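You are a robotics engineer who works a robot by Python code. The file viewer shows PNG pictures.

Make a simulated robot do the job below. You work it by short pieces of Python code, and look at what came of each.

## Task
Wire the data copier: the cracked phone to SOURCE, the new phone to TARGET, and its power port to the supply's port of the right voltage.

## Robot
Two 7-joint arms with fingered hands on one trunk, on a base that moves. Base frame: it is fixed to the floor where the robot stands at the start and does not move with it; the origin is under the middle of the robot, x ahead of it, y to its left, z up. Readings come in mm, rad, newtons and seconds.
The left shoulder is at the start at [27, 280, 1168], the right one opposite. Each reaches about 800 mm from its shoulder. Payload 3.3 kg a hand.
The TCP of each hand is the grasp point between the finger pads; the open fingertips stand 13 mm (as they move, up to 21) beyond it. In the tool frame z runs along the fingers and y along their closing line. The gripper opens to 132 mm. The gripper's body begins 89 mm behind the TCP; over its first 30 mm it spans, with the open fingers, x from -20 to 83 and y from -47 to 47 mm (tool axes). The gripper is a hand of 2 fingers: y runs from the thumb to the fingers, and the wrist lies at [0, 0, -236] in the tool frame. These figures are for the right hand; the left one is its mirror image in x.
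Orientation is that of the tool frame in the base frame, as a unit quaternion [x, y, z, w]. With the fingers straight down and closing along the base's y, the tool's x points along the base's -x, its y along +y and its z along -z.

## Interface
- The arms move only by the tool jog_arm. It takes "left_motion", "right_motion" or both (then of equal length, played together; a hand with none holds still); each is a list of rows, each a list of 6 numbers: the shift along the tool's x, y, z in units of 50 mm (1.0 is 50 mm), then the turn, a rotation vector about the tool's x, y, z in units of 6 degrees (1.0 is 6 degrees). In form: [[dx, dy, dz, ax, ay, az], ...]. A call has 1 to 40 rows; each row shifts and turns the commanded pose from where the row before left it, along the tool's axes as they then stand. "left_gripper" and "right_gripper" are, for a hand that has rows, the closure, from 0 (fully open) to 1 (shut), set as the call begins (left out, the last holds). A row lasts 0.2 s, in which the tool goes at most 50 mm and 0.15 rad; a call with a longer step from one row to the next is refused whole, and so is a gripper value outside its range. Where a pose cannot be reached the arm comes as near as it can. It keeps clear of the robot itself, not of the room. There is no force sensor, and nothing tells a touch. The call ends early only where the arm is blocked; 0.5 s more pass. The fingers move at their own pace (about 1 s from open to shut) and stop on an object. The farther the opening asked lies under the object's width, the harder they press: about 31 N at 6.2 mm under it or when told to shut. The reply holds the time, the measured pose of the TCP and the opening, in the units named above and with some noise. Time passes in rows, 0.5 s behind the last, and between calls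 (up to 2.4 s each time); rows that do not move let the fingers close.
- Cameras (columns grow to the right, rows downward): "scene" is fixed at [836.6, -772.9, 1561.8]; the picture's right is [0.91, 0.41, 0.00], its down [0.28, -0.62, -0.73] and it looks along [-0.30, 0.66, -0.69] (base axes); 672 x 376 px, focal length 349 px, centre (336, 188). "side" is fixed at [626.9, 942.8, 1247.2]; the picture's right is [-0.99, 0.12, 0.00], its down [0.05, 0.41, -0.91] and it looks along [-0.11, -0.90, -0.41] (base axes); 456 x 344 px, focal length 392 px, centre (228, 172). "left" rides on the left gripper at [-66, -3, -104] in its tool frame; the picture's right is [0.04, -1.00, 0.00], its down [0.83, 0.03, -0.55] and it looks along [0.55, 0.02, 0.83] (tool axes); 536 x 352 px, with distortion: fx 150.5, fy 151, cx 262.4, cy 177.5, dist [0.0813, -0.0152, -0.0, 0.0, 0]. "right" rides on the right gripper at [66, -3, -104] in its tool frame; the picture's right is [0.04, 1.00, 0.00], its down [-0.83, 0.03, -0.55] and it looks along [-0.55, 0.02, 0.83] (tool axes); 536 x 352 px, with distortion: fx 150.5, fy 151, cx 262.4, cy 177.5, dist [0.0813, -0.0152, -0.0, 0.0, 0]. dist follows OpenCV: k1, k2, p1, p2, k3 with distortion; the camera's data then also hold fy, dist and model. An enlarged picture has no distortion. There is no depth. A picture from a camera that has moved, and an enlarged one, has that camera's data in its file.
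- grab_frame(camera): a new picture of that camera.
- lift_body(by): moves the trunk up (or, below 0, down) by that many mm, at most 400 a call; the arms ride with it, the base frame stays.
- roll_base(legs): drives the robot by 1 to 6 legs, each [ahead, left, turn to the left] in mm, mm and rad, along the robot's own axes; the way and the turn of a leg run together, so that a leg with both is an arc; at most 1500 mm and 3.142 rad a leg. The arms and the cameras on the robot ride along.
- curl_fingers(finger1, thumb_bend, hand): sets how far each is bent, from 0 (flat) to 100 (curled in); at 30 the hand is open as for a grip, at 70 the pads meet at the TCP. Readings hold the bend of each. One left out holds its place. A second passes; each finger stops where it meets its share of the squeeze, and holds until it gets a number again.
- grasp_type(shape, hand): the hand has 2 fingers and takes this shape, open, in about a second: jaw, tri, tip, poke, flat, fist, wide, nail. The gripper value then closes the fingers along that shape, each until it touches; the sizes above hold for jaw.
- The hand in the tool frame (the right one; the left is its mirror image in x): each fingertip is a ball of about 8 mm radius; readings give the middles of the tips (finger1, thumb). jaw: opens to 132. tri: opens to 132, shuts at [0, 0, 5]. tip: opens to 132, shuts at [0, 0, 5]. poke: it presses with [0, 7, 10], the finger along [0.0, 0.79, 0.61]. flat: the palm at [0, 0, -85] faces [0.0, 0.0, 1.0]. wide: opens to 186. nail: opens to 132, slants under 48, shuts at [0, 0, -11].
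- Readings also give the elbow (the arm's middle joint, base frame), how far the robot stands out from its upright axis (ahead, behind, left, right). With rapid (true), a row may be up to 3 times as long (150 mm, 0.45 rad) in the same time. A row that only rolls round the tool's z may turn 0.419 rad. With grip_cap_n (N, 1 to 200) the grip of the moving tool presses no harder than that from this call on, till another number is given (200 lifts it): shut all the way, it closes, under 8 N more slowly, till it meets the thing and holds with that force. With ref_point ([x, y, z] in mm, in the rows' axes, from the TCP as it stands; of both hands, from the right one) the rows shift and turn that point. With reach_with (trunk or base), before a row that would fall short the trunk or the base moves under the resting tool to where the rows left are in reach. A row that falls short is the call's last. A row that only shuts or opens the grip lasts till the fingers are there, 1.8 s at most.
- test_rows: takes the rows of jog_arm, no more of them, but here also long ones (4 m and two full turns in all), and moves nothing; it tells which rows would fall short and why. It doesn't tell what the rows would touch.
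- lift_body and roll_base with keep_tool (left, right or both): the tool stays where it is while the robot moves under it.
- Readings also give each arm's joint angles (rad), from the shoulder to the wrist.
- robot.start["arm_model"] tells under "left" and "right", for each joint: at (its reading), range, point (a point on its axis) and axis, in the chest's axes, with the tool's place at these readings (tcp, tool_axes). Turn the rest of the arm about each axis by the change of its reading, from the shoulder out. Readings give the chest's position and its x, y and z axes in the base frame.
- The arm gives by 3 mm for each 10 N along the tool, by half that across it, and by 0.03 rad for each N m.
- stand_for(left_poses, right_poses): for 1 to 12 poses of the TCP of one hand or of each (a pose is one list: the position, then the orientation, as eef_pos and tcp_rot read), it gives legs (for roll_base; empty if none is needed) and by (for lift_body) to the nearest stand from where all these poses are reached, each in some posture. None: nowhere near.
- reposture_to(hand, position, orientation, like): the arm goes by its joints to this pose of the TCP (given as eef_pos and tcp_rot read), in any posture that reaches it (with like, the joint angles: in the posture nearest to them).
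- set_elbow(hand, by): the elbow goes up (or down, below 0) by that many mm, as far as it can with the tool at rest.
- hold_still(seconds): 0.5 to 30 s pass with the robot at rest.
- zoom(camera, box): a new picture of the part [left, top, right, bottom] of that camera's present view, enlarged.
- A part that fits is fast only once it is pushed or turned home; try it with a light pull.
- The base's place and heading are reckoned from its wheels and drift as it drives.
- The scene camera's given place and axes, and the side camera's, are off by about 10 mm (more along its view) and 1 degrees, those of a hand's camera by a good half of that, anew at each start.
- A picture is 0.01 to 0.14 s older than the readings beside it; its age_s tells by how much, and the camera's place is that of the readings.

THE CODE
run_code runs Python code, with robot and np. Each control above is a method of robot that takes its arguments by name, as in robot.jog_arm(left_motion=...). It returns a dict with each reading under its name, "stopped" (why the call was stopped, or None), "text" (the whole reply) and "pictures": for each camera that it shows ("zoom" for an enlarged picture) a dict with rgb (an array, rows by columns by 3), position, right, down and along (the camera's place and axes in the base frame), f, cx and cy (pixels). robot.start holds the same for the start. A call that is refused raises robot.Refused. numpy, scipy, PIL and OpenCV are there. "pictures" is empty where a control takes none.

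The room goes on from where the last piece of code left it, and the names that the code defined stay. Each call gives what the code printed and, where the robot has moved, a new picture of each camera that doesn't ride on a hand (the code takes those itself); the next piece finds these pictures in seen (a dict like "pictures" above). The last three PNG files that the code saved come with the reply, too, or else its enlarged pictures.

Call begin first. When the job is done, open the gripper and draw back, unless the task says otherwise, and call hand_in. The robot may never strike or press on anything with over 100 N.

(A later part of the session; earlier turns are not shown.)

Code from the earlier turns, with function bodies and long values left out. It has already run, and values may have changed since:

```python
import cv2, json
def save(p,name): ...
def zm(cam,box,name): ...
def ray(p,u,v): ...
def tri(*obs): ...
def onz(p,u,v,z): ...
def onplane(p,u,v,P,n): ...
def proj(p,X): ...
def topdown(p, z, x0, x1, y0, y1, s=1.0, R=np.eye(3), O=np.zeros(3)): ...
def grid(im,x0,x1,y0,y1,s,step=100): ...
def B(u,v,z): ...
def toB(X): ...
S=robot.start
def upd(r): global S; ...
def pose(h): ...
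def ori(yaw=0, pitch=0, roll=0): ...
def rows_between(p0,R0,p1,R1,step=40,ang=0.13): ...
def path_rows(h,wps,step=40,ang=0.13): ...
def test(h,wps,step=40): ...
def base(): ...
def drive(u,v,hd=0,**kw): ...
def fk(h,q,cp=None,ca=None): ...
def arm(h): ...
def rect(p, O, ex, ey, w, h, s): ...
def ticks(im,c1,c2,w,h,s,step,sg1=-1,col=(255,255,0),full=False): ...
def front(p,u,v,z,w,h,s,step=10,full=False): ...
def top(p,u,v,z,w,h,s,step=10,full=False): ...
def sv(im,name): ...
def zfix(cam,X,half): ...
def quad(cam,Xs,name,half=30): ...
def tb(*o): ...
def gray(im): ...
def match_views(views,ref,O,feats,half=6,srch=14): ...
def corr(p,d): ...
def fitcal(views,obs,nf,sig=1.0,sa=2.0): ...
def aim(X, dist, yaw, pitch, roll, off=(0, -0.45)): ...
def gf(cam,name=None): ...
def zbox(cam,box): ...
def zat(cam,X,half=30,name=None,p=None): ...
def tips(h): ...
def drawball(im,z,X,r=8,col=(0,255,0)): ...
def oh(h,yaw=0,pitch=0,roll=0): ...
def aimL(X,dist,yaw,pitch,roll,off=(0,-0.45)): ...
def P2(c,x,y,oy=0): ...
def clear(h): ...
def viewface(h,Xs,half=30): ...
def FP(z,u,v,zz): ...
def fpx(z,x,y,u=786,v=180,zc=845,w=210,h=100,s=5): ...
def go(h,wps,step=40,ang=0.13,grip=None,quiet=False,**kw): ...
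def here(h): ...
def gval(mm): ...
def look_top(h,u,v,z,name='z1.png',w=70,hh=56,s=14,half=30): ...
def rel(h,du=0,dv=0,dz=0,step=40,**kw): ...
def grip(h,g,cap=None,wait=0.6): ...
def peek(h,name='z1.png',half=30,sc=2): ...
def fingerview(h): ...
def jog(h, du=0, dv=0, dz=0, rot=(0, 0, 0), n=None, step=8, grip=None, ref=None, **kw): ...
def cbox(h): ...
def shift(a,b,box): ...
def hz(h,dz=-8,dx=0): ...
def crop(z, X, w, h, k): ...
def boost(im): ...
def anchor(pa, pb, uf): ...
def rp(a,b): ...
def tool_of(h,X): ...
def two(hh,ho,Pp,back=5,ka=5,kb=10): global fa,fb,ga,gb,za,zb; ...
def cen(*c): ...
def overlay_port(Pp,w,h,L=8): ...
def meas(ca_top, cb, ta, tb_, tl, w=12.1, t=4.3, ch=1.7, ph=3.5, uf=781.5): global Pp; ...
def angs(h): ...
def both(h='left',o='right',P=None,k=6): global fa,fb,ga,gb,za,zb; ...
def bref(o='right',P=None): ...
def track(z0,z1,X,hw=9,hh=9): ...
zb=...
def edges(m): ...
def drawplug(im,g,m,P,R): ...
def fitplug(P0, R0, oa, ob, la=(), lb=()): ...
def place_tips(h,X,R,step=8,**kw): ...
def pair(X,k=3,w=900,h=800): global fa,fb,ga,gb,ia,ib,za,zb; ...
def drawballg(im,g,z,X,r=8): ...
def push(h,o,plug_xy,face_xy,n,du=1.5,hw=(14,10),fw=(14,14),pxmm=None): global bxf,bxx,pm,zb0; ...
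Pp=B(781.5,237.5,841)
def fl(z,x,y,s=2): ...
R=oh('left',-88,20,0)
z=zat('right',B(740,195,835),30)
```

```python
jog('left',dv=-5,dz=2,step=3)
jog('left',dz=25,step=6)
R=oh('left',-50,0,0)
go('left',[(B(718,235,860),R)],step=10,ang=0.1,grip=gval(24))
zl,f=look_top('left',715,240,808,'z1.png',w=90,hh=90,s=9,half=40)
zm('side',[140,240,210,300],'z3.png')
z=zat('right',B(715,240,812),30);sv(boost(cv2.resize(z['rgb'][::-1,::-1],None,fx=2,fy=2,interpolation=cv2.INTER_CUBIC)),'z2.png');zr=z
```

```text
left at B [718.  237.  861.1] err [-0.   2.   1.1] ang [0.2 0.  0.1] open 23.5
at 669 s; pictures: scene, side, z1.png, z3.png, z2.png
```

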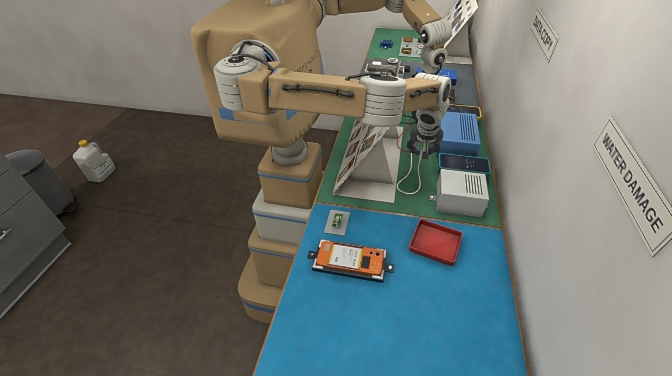

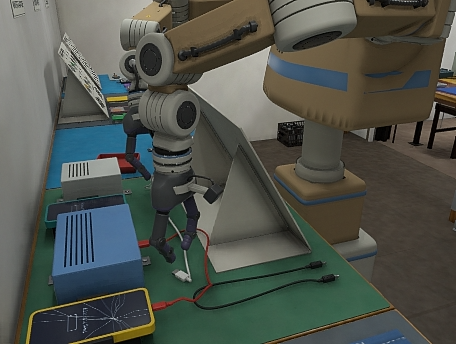

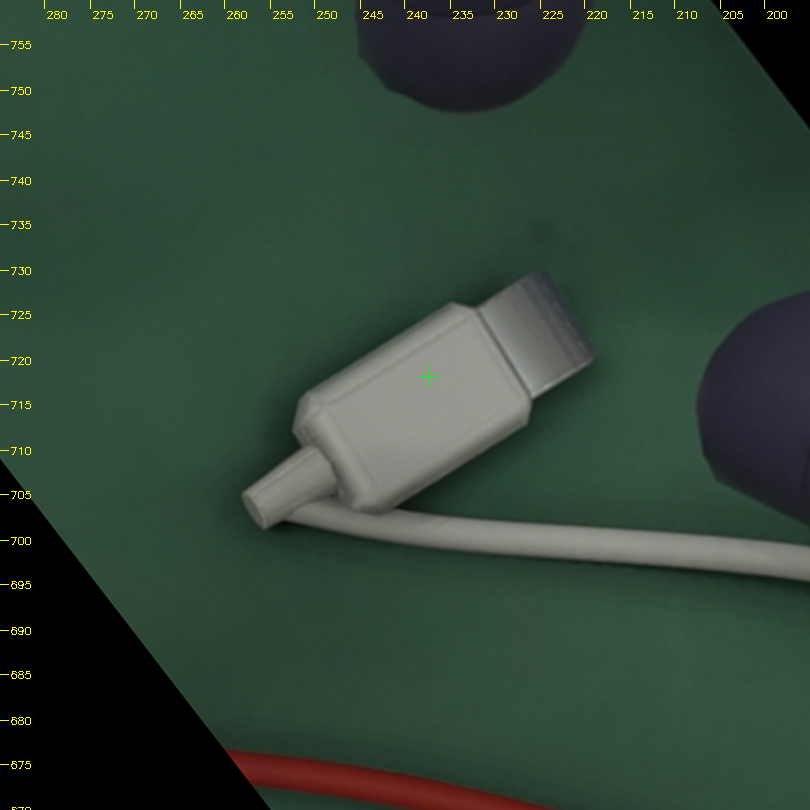

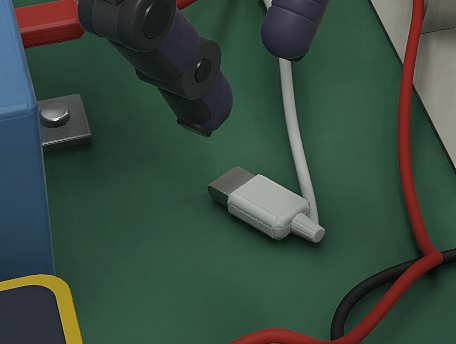

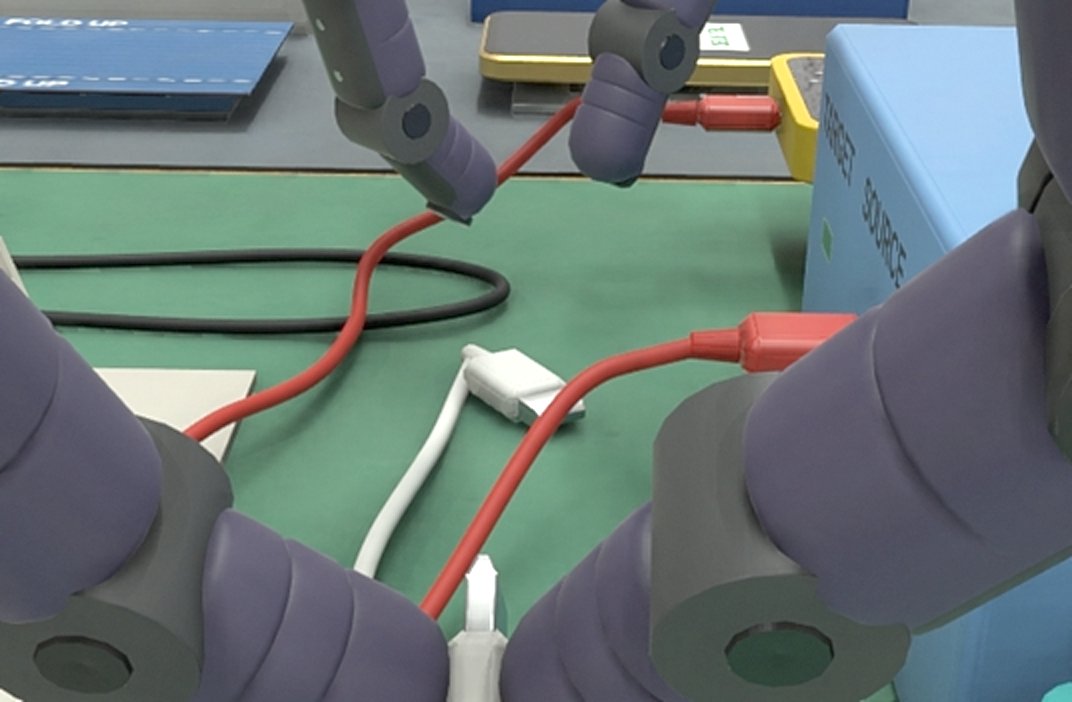

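```python
def fromtop(z,f,x,y,zz):
    return (z,*proj(z,B(*f(x,y),zz)))
tb(fromtop(zl,f,255,508,808),fl(zr,468,352))
tb(fromtop(zl,f,540,270,808),fl(zr,584,411))
tb(fromtop(zl,f,460,303,808),fl(zr,566,381))
pair(B(714,238,808),k=4)
ib,fb,gb=crop(zb,B(714,238,808),900,700,10);sv(boost(ib),'z2.png')
```

```text
[701.6 255.8 804.9] [2.4, 2.4]
[728.6 223.6 804.8] [2.3, 2.3]
[724.3 233.6 807.5] [2.1, 2.1]
at 669 s; pictures: z1.png, z2.png
```

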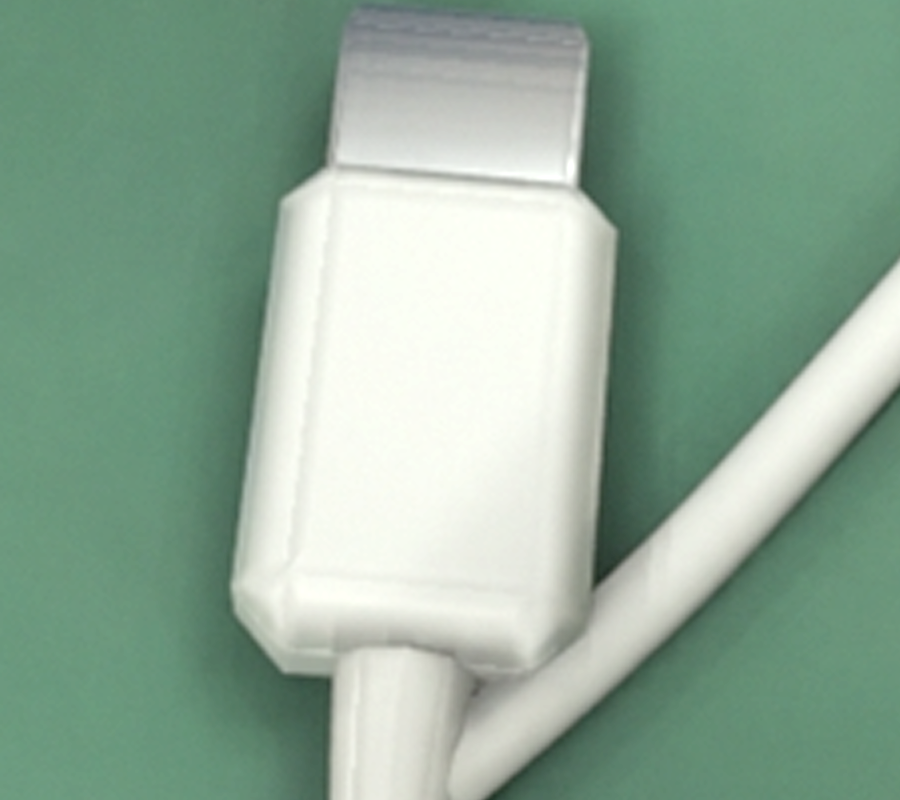

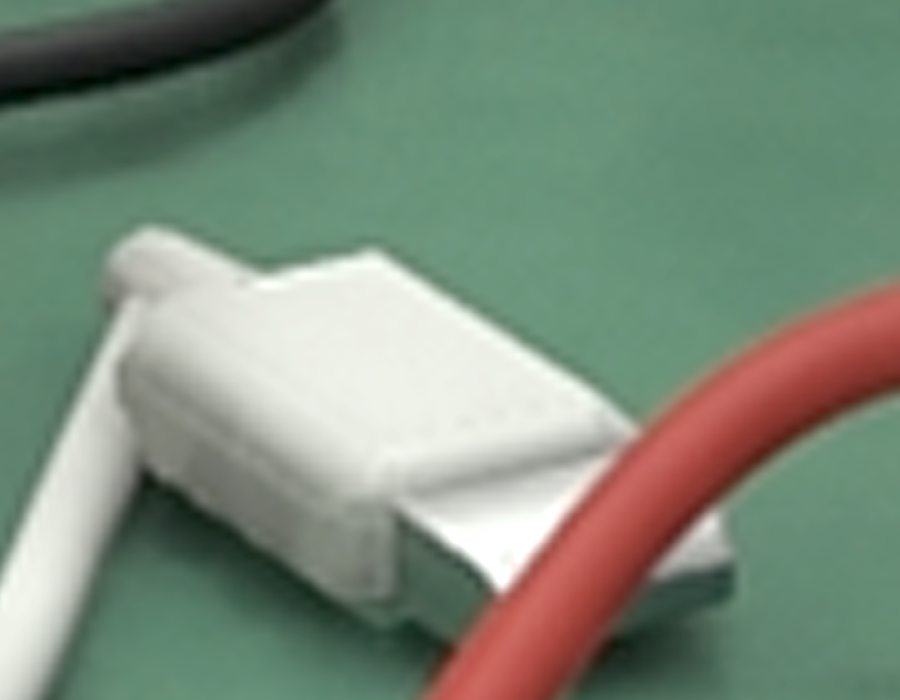

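```python
grip('left',gval(18),cap=4)
tail=np.array([703.,256.]);y0=-57
def at(y,r=37): return tail+r*np.array([np.cos(np.radians(y)),np.sin(np.radians(y))])
R=oh('left',y0,0,0)
place_tips('left',B(*at(y0),835),R,step=8)
place_tips('left',B(*at(y0),818),R,step=5)
peek('left','z1.png')
print([toB(x).round(1) for x in tips('left')])
zm('side',[125,230,205,300],'z3.png')
```

```text
left open 15.8 [[0.4, 16.7, 6.0], [0.4, -16.7, 4.8]]
left at B [724.1 224.  838.7] err [ 1.  -1.  -1.7] ang [ 0.3 -0.   0. ] open 15.8
left at B [723.6 224.  823.7] err [ 0.5 -1.   0.3] ang [-0.4  0.   0. ] open 15.8
[array([709.8, 214.5, 817.8]), array([737.8, 232.7, 818.8])]
at 673 s; pictures: scene, side, z1.png, z3.png
```

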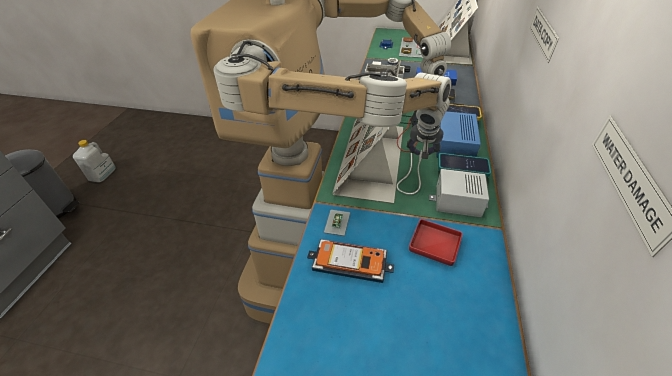

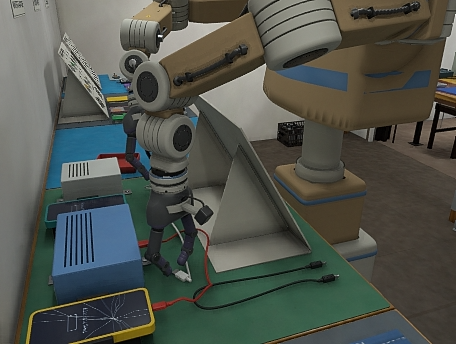

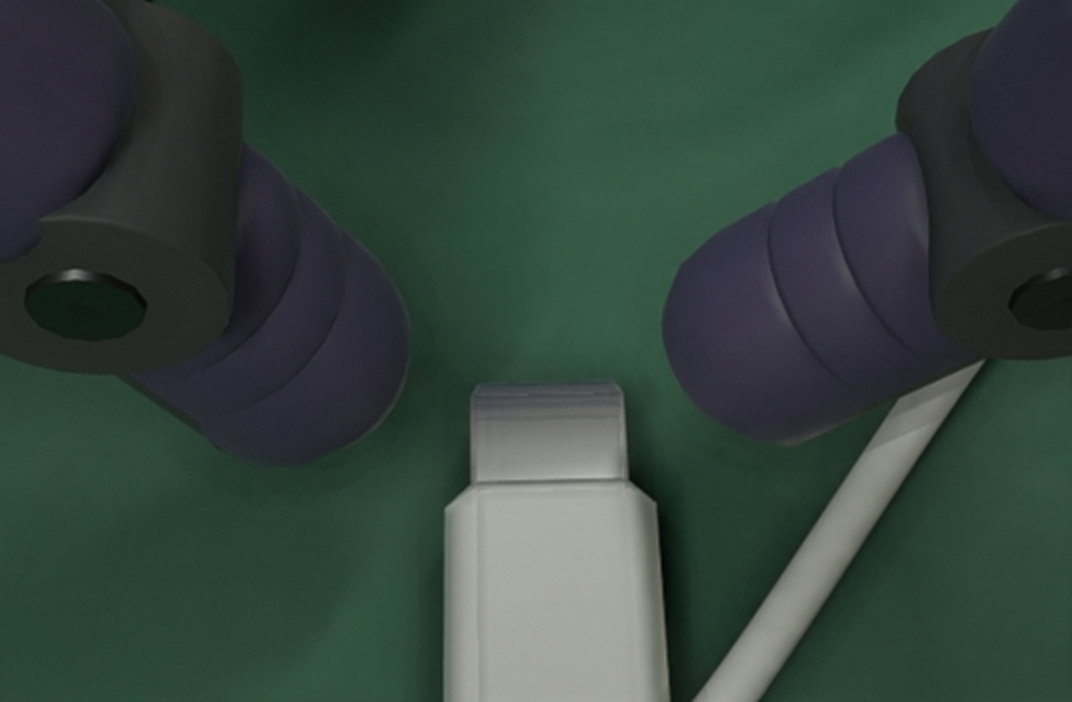

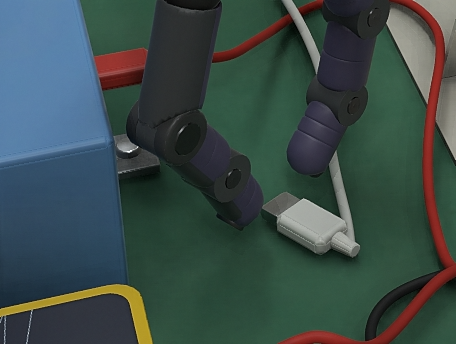

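```python
place_tips('left',B(*at(y0,35.5),810.7),R,step=3)
grip('left',gval(8),cap=4,wait=0.8)
peek('left','z1.png')
wp=[]
for y in np.linspace(y0,2,9)[1:]:
    wp.append((B(*(at(y,35.5)+[0,-4*(y-y0)/59]),816.5),oh('left',y,0,0)))
go('left',wp,step=4,ang=0.06)
peek('left','z2.png',half=45)
zm('side',[125,230,205,300],'z3.png')
```

```text
left at B [722.3 227.8 817.5] err [-0.   1.5  1.4] ang [ 0.   0.3 -0.1] open 15.8
left open 11.8 [[-0.1, 12.4, 4.0], [-0.3, -11.4, 3.4]]
left at B [737.1 254.6 814.5] err [-1.4  1.4 -2. ] ang [-0.2 -0.1 -0. ] open 8.3
at 681 s; pictures: scene, side, z1.png, z2.png, z3.png
```

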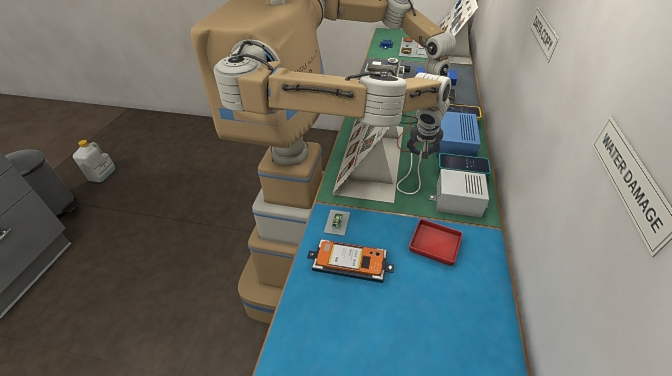

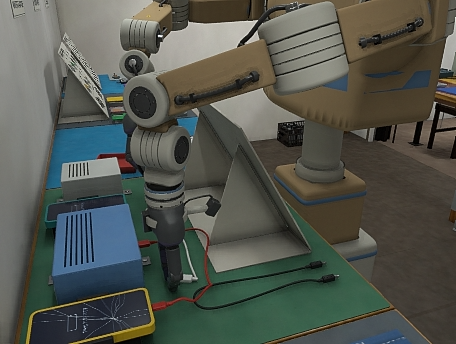

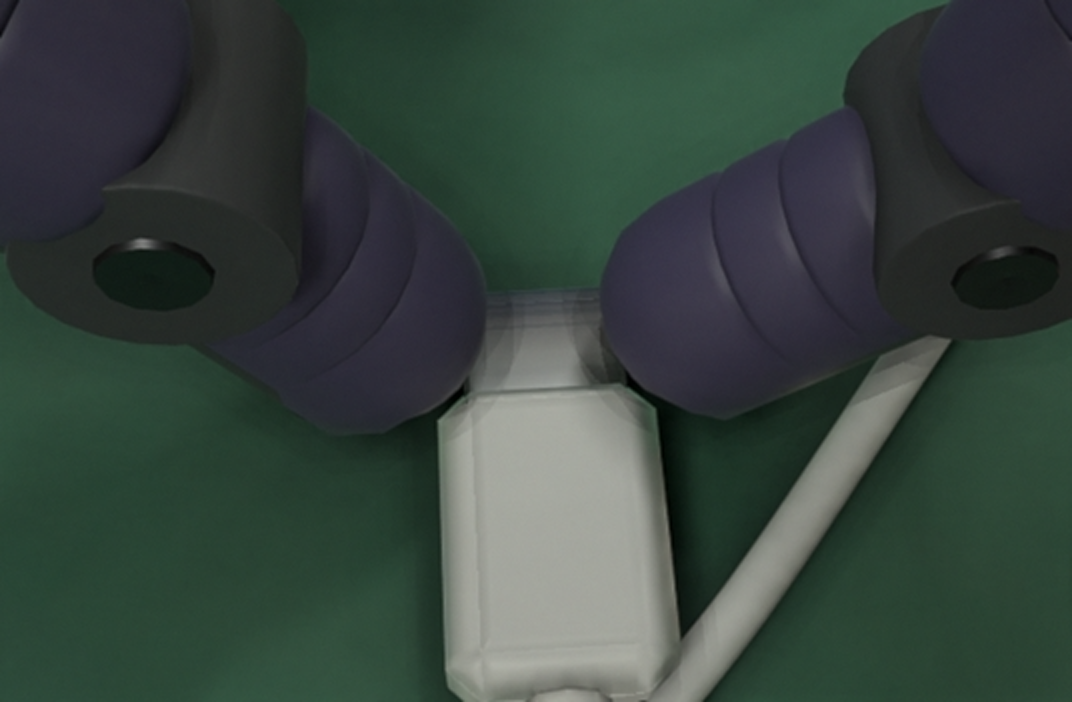

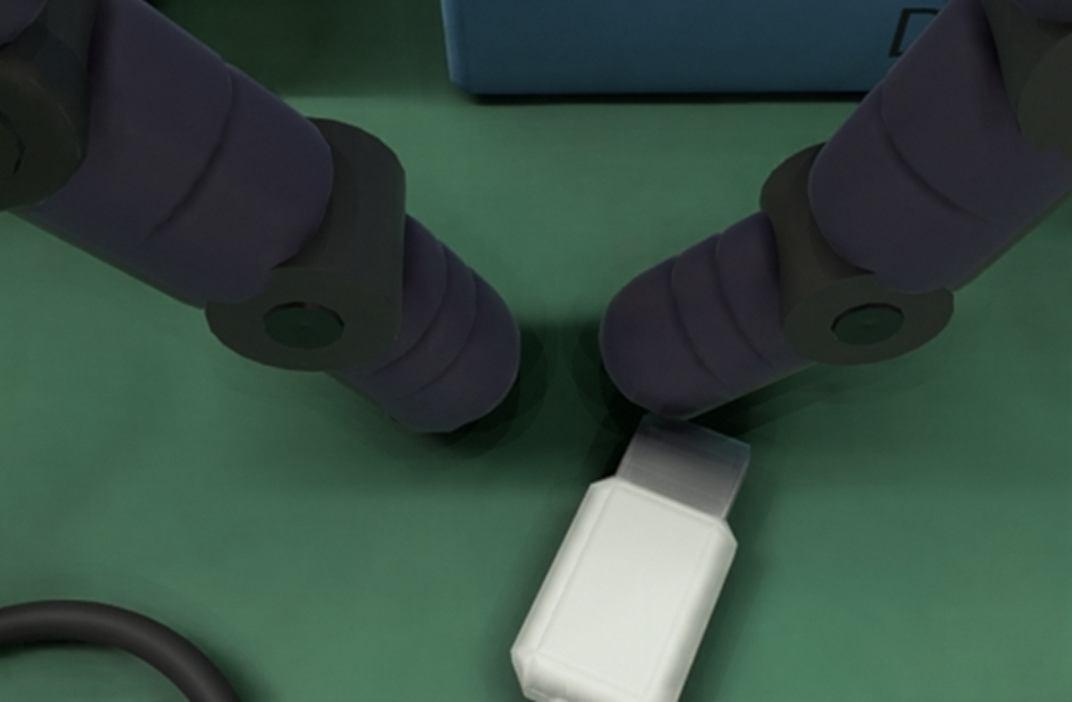

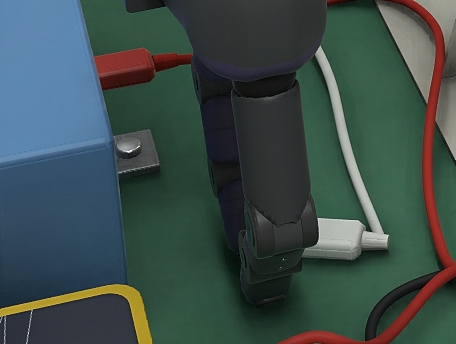

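```python
go('left',[(B(737,254,835),oh('left',2,0,0)),(B(716,246,855),oh('left',-22,0,0))],step=8,ang=0.08,grip=gval(24))
zl,f=look_top('left',712,244,808,'z1.png',w=90,hh=90,s=9,half=40)
zm('side',[140,240,210,300],'z3.png');clear('left')
```

```text
left at B [716.5 243.5 857.1] err [ 0.5 -2.5  2.1] ang [0.2 0.2 0.1] open 23.9
 card clearance upper,fore,j5,wrist,hand [204, 129, 100, 91, 67] cam 24
at 683 s; pictures: scene, side, z1.png, z3.png
```

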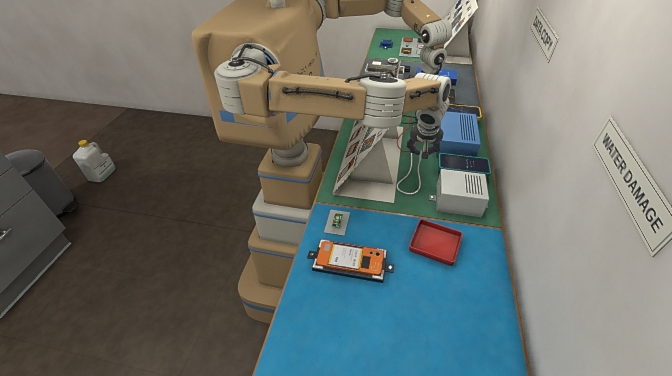

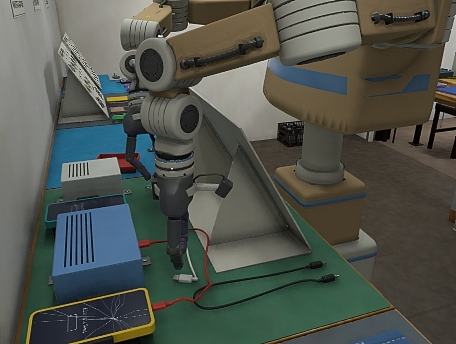

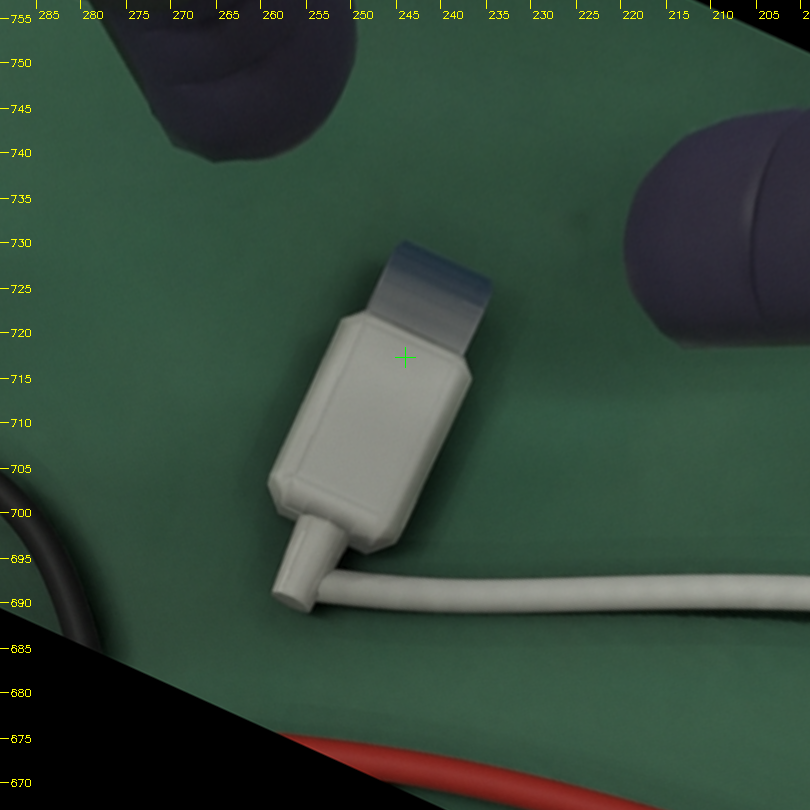

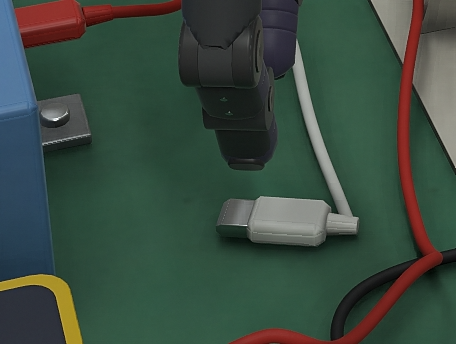

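```python
R=oh('left',-24.4,0,0)
grip('left',gval(21),cap=9,wait=0.5)
place_tips('left',B(708.3,248.3,830),R,step=8)
place_tips('left',B(708.3,248.3,816),R,step=4)
zl,f=look_top('left',709,248,810,'z1.png',w=60,hh=60,s=12,half=35)
print([toB(x).round(1) for x in tips('left')])
```

```text
left open 21.5 [[0.3, 18.0, 5.6], [0.2, -19.2, 4.1]]
left at B [707.6 249.8 833. ] err [-0.7  1.5 -1.9] ang [ 0.3 -0.1  0.1] open 21.3
left at B [708.8 248.1 822.4] err [ 0.5 -0.2  1.5] ang [-0.4 -0.   0. ] open 21.3
[array([701.7, 231.5, 816.9]), array([716.9, 265.5, 818.2])]
at 687 s; pictures: scene, side, z1.png
```

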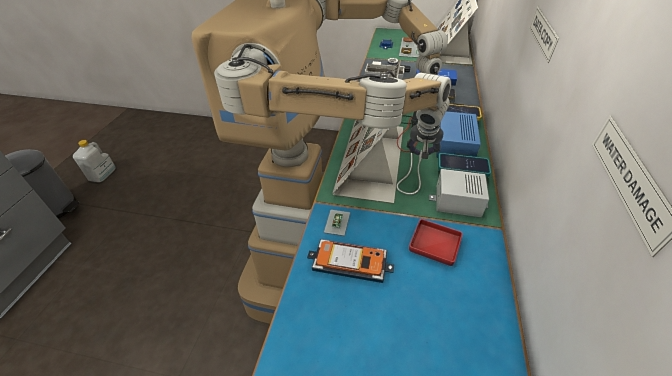

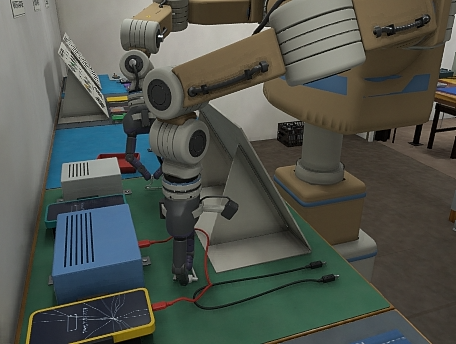

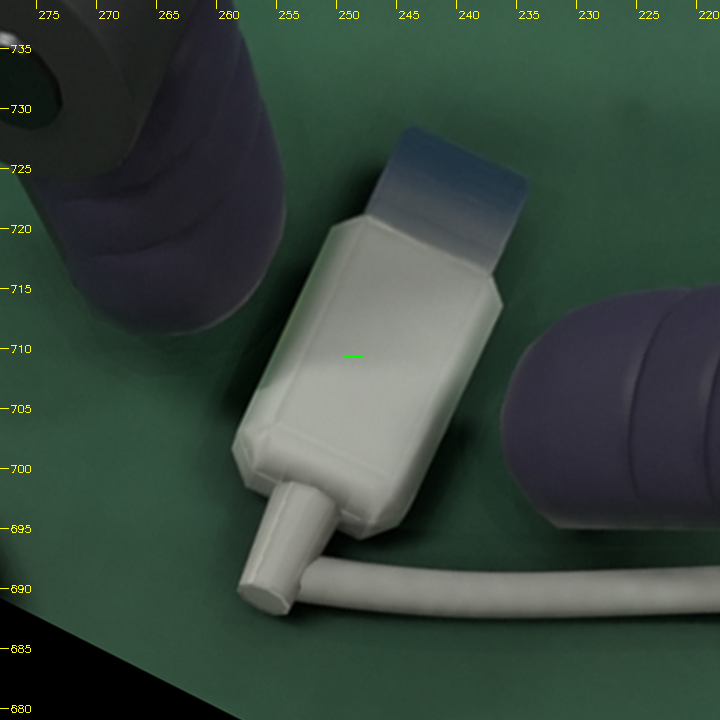

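```python
jog('left',du=-2,dv=-0.6,dz=-4,step=3)
jog('left',dz=-4.5,step=2)
print(here('left'),[toB(x).round(1) for x in tips('left')])
grip('left',1.0,cap=9,wait=1.0)
print(here('left'))
peek('left','z3.png')
jog('left',dz=15,step=4)
upd(robot.hold_still(seconds=0.6))
print(S['left_opening'],S['left_fingertips'])
X=np.mean(tips('left'),0)
pair(X,k=3)
ib,fb,gb=crop(zb,X,900,700,8);sv(boost(ib),'z2.png')
```

```text
[707.284 247.611 815.4  ] [array([699.8, 230.1, 809.8]), array([715.4, 265. , 811.2])]
left open 12.9 [[0.5, 13.6, 5.4], [0.1, -13.1, 3.1]]
[708.133 246.812 813.4  ]
12.2 [[0.5, 13.6, 5.4], [0.3, -13.7, 5.5]]
at 692 s; pictures: scene, side, z3.png, z1.png, z2.png
```

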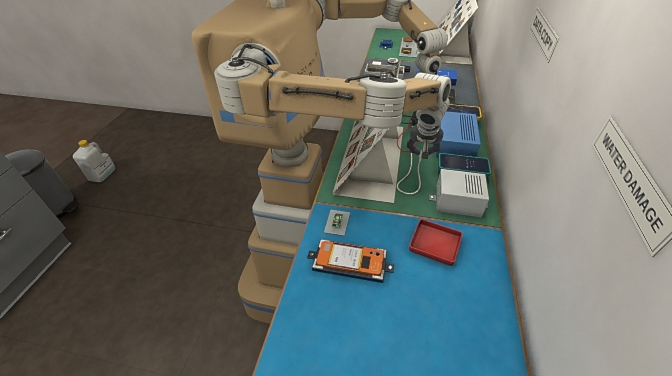

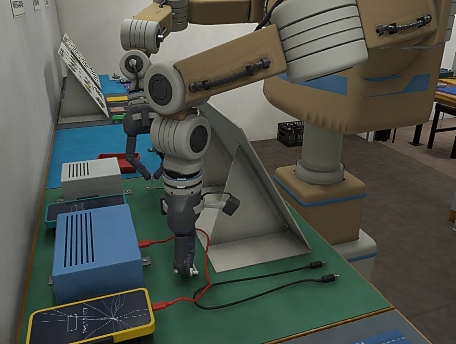

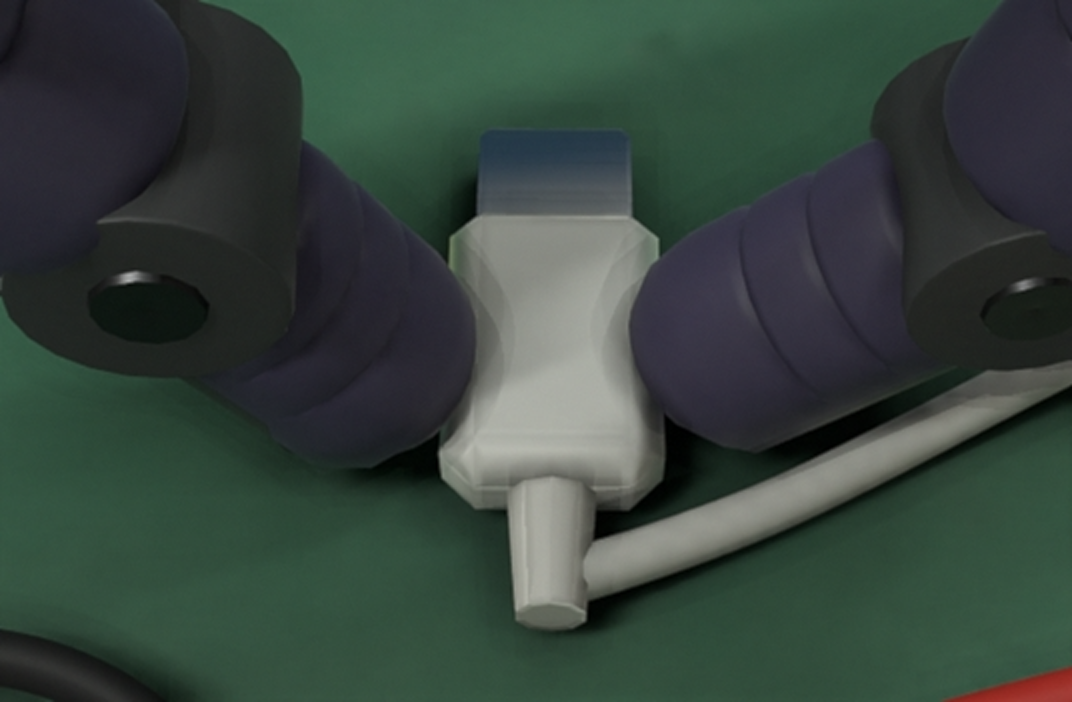

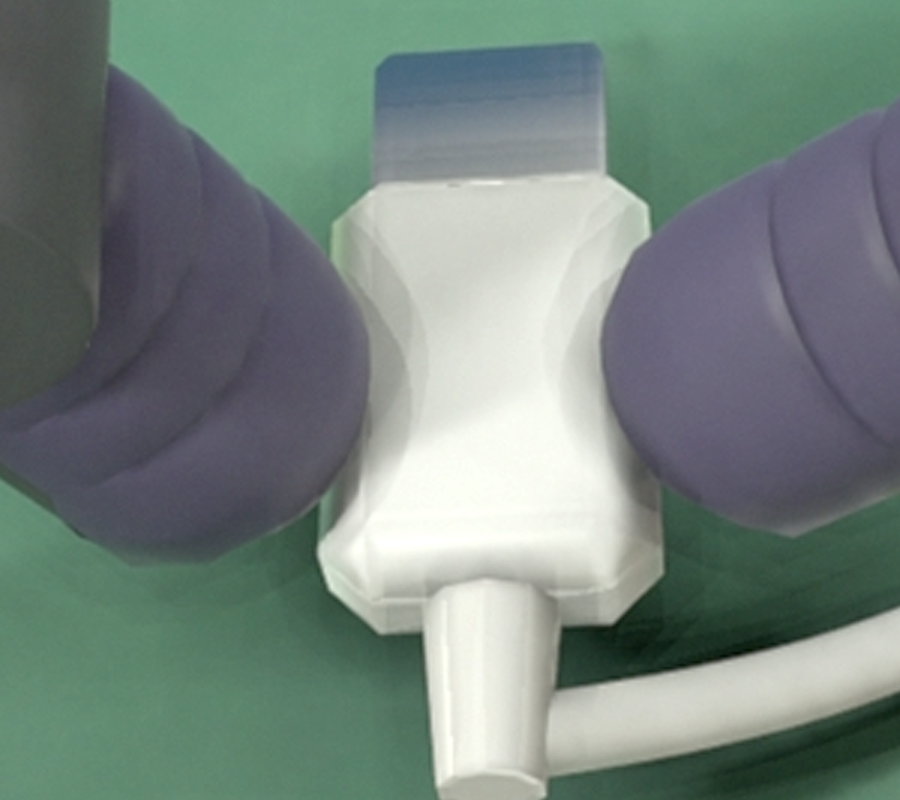

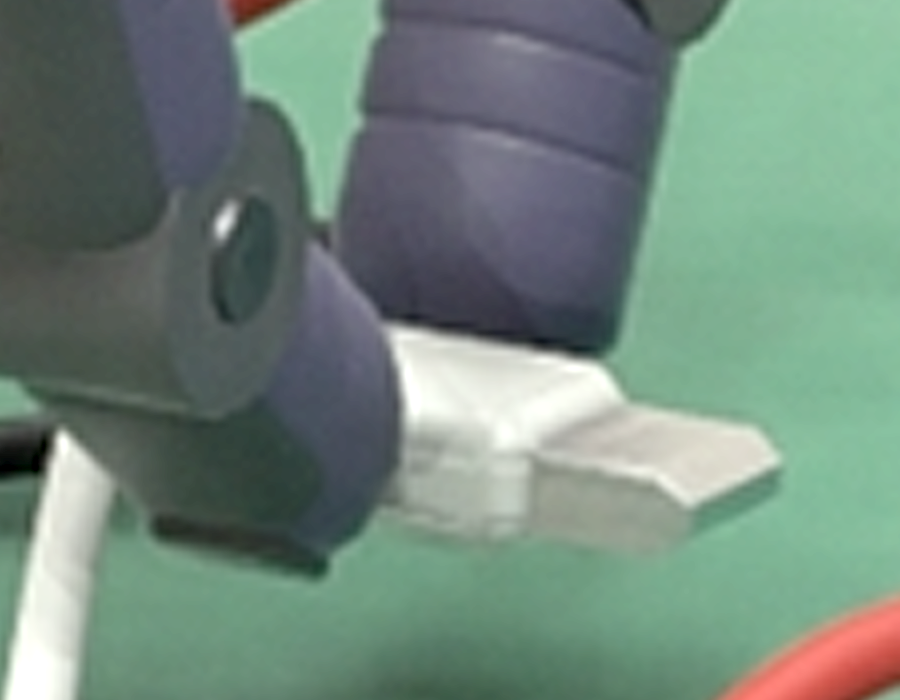

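```python
R=oh('left',0,0,6.5)
go('left',[(B(715,245,848),oh('left',-20,0,2)),(B(750,236.4,850),R)],step=4,ang=0.05)
upd(robot.hold_still(seconds=0.5))
print(S['left_opening'],S['left_fingertips'],toB(Pp))
Pp=B(781.5,237.5,841)
two('left','right',Pp,back=8,ka=4,kb=10)
```

```text
left at B [749.8 235.1 849.4] err [-0.2 -1.3 -0.6] ang [0.1 0.2 0. ] open 0.0
0.0 [[-0.3, 4.8, 4.5], [0.0, -5.0, 4.7]] [781.5 237.5 841. ]
at 696 s; pictures: scene, side, z1.png, z2.png
```

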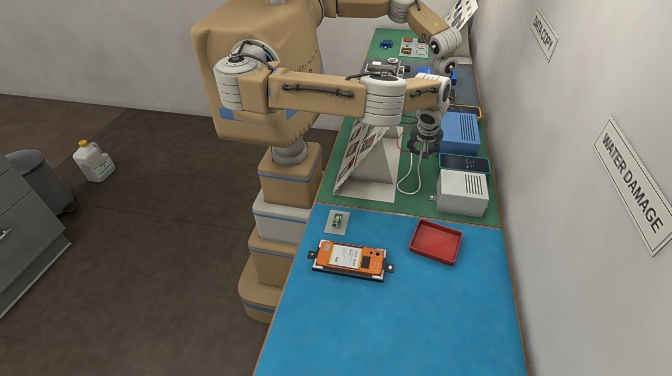

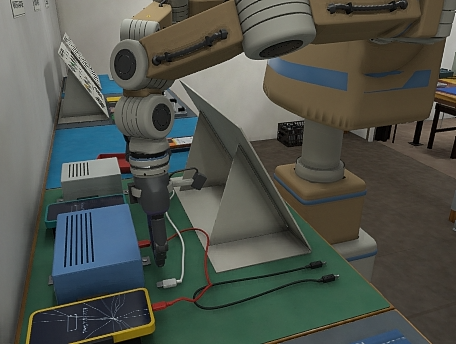

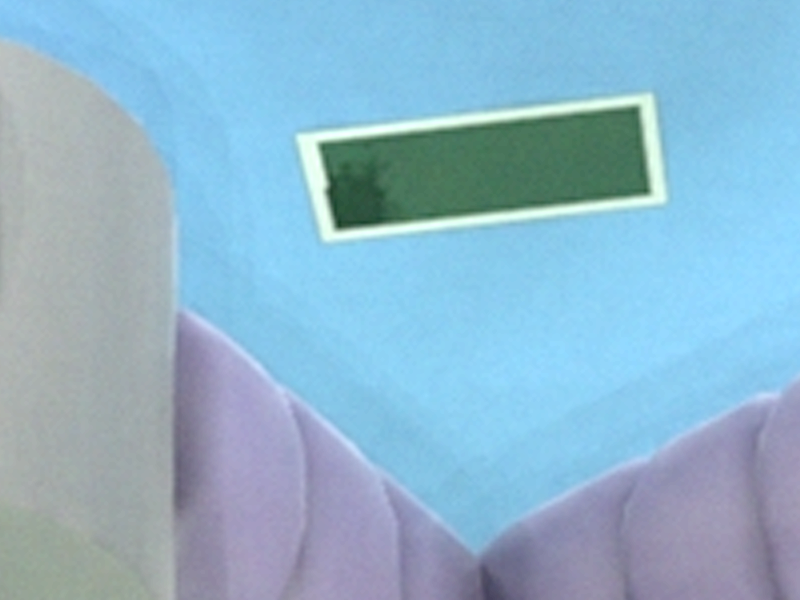

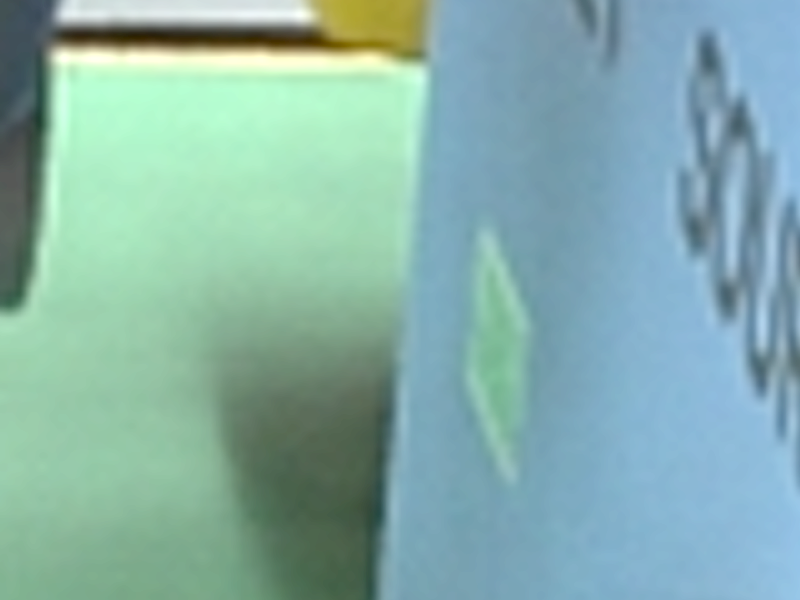

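```python
go('left',[(B(735,250,875),oh('left',-5,0,0))],step=10)
upd(robot.grasp_type(shape='nail',hand='left'))
grip('left',gval(26),cap=5,wait=0.8)
go('left',[(B(735,250,850),oh('left',-5,0,0))],step=10)
zl,f=look_top('left',735,245,810,'z1.png',w=90,hh=90,s=9,half=40)
zm('side',[125,230,205,300],'z3.png')
```

```text
left at B [735.3 249.7 876. ] err [ 0.3 -0.3  1. ] ang [-0.1 -0.2 -0.2] open 0.0
left open 26.2 [[0.1, 21.1, -10.1], [0.5, -22.0, -10.6]]
left at B [733.8 251.4 850.2] err [-1.2  1.4  0.2] ang [-0.1 -0.1  0.4] open 26.2
at 702 s; pictures: scene, side, z1.png, z3.png
```

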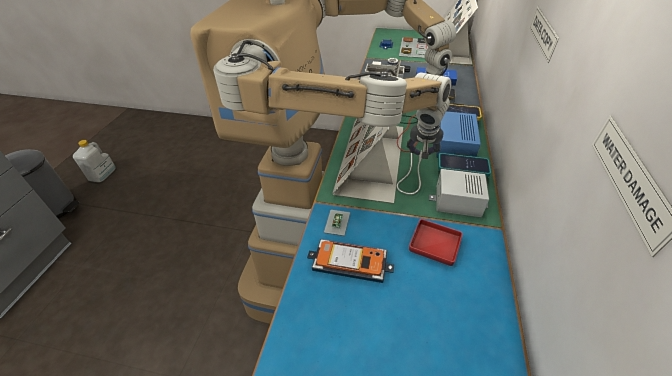

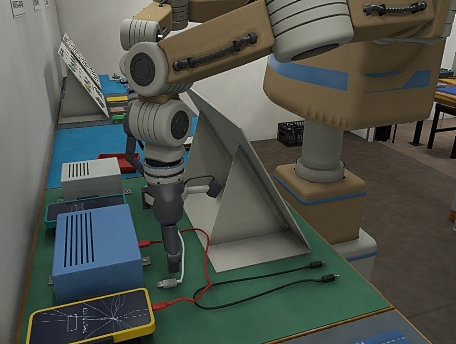

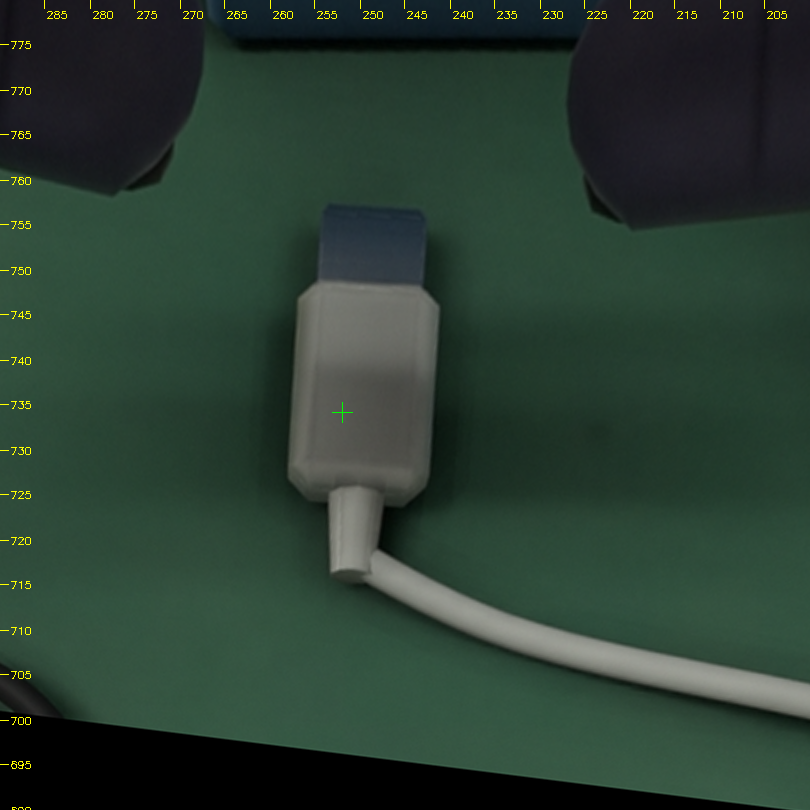

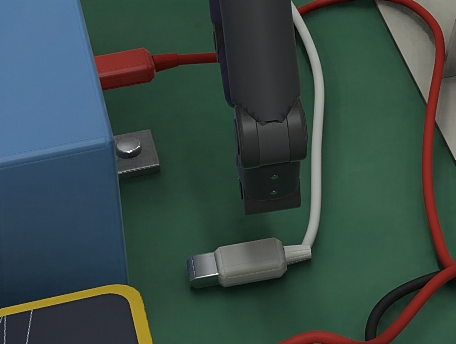

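```python
R=oh('left',-3.3,0,0)
go('left',[(B(736.5,249.5,825),R)],step=8)
go('left',[(B(736.5,249.5,808),R)],step=4)
zl,f=look_top('left',737,249,810,'z1.png',w=60,hh=60,s=12,half=35)
z=zat('right',B(737,195,835),30);sv(boost(cv2.resize(z['rgb'][::-1,::-1],None,fx=2,fy=2,interpolation=cv2.INTER_CUBIC)),'z2.png')
print([toB(x).round(1) for x in tips('left')])
```

```text
left at B [735.6 248.9 824.8] err [-0.9 -0.6 -0.2] ang [ 0.3  0.3 -0.2] open 26.2
left at B [737.7 248.3 807.6] err [ 1.2 -1.2 -0.4] ang [-0.2 -0.1 -0.3] open 26.2
[array([736.5, 227.3, 817.8]), array([739.6, 270.3, 818.1])]
at 705 s; pictures: scene, side, z1.png, z2.png
```

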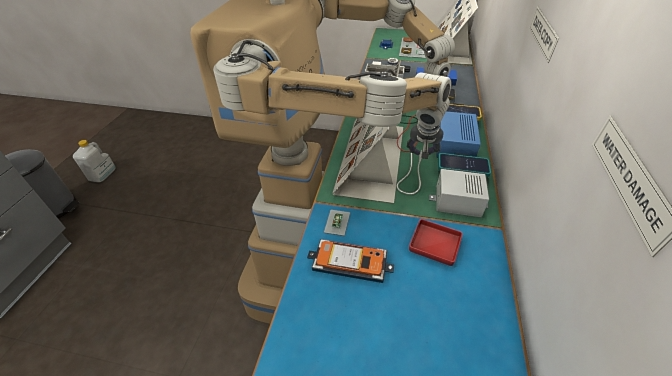

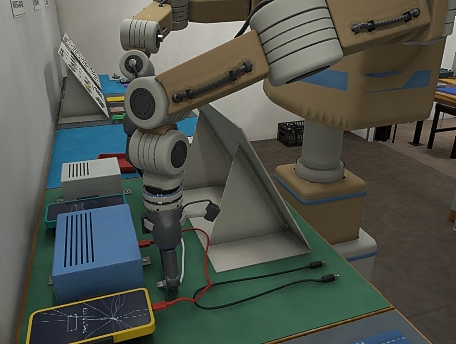

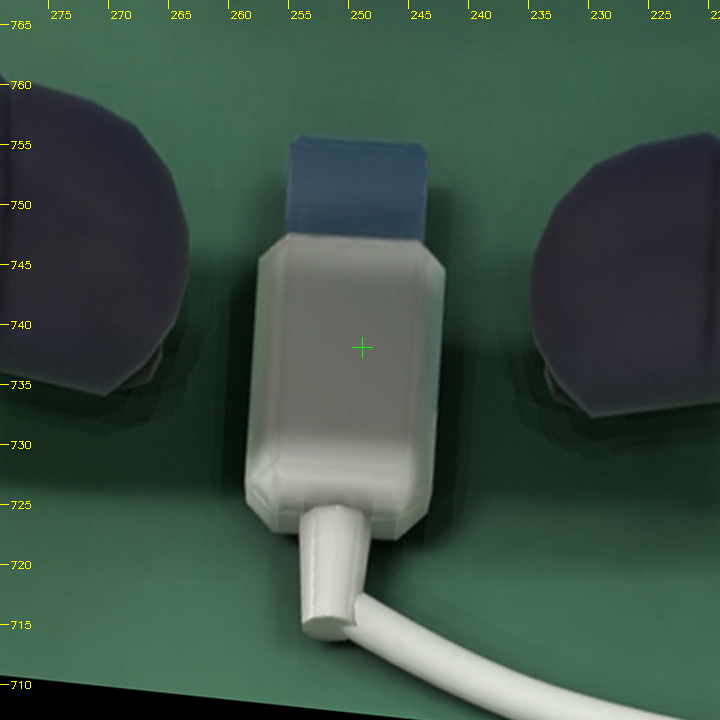

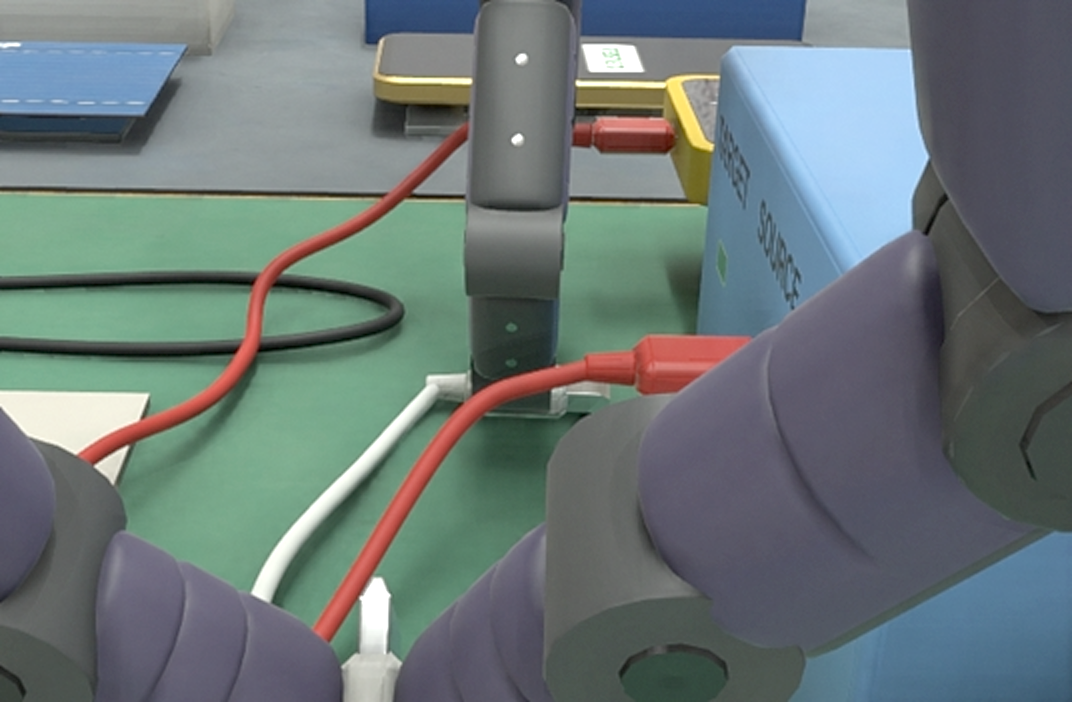

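```python
jog('left',du=-2.3,dv=1.2,dz=-4,step=3)
jog('left',dz=-5.3,step=3)
print(here('left'),[toB(x).round(1) for x in tips('left')])
grip('left',1.0,cap=5,wait=0.5)
peek('left','z3.png')
jog('left',dz=12,step=6)
print(here('left'),S['left_opening'],S['left_fingertips'])
X=np.mean(tips('left'),0)
pair(X,k=3)
ib,fb,gb=crop(zb,X,900,700,8);sv(boost(ib),'z2.png')
```

```text
[736.257 249.993 798.3  ] [array([735. , 229. , 808.5]), array([738.2, 272. , 808.8])]
left open 13.2 [[0.2, 12.6, -11.2], [0.7, -15.6, -12.7]]
[734.842 251.018 809.8  ] 13.1 [[0.2, 12.6, -11.2], [-0.2, -14.6, -10.8]]
at 709 s; pictures: scene, side, z3.png, z1.png, z2.png
```

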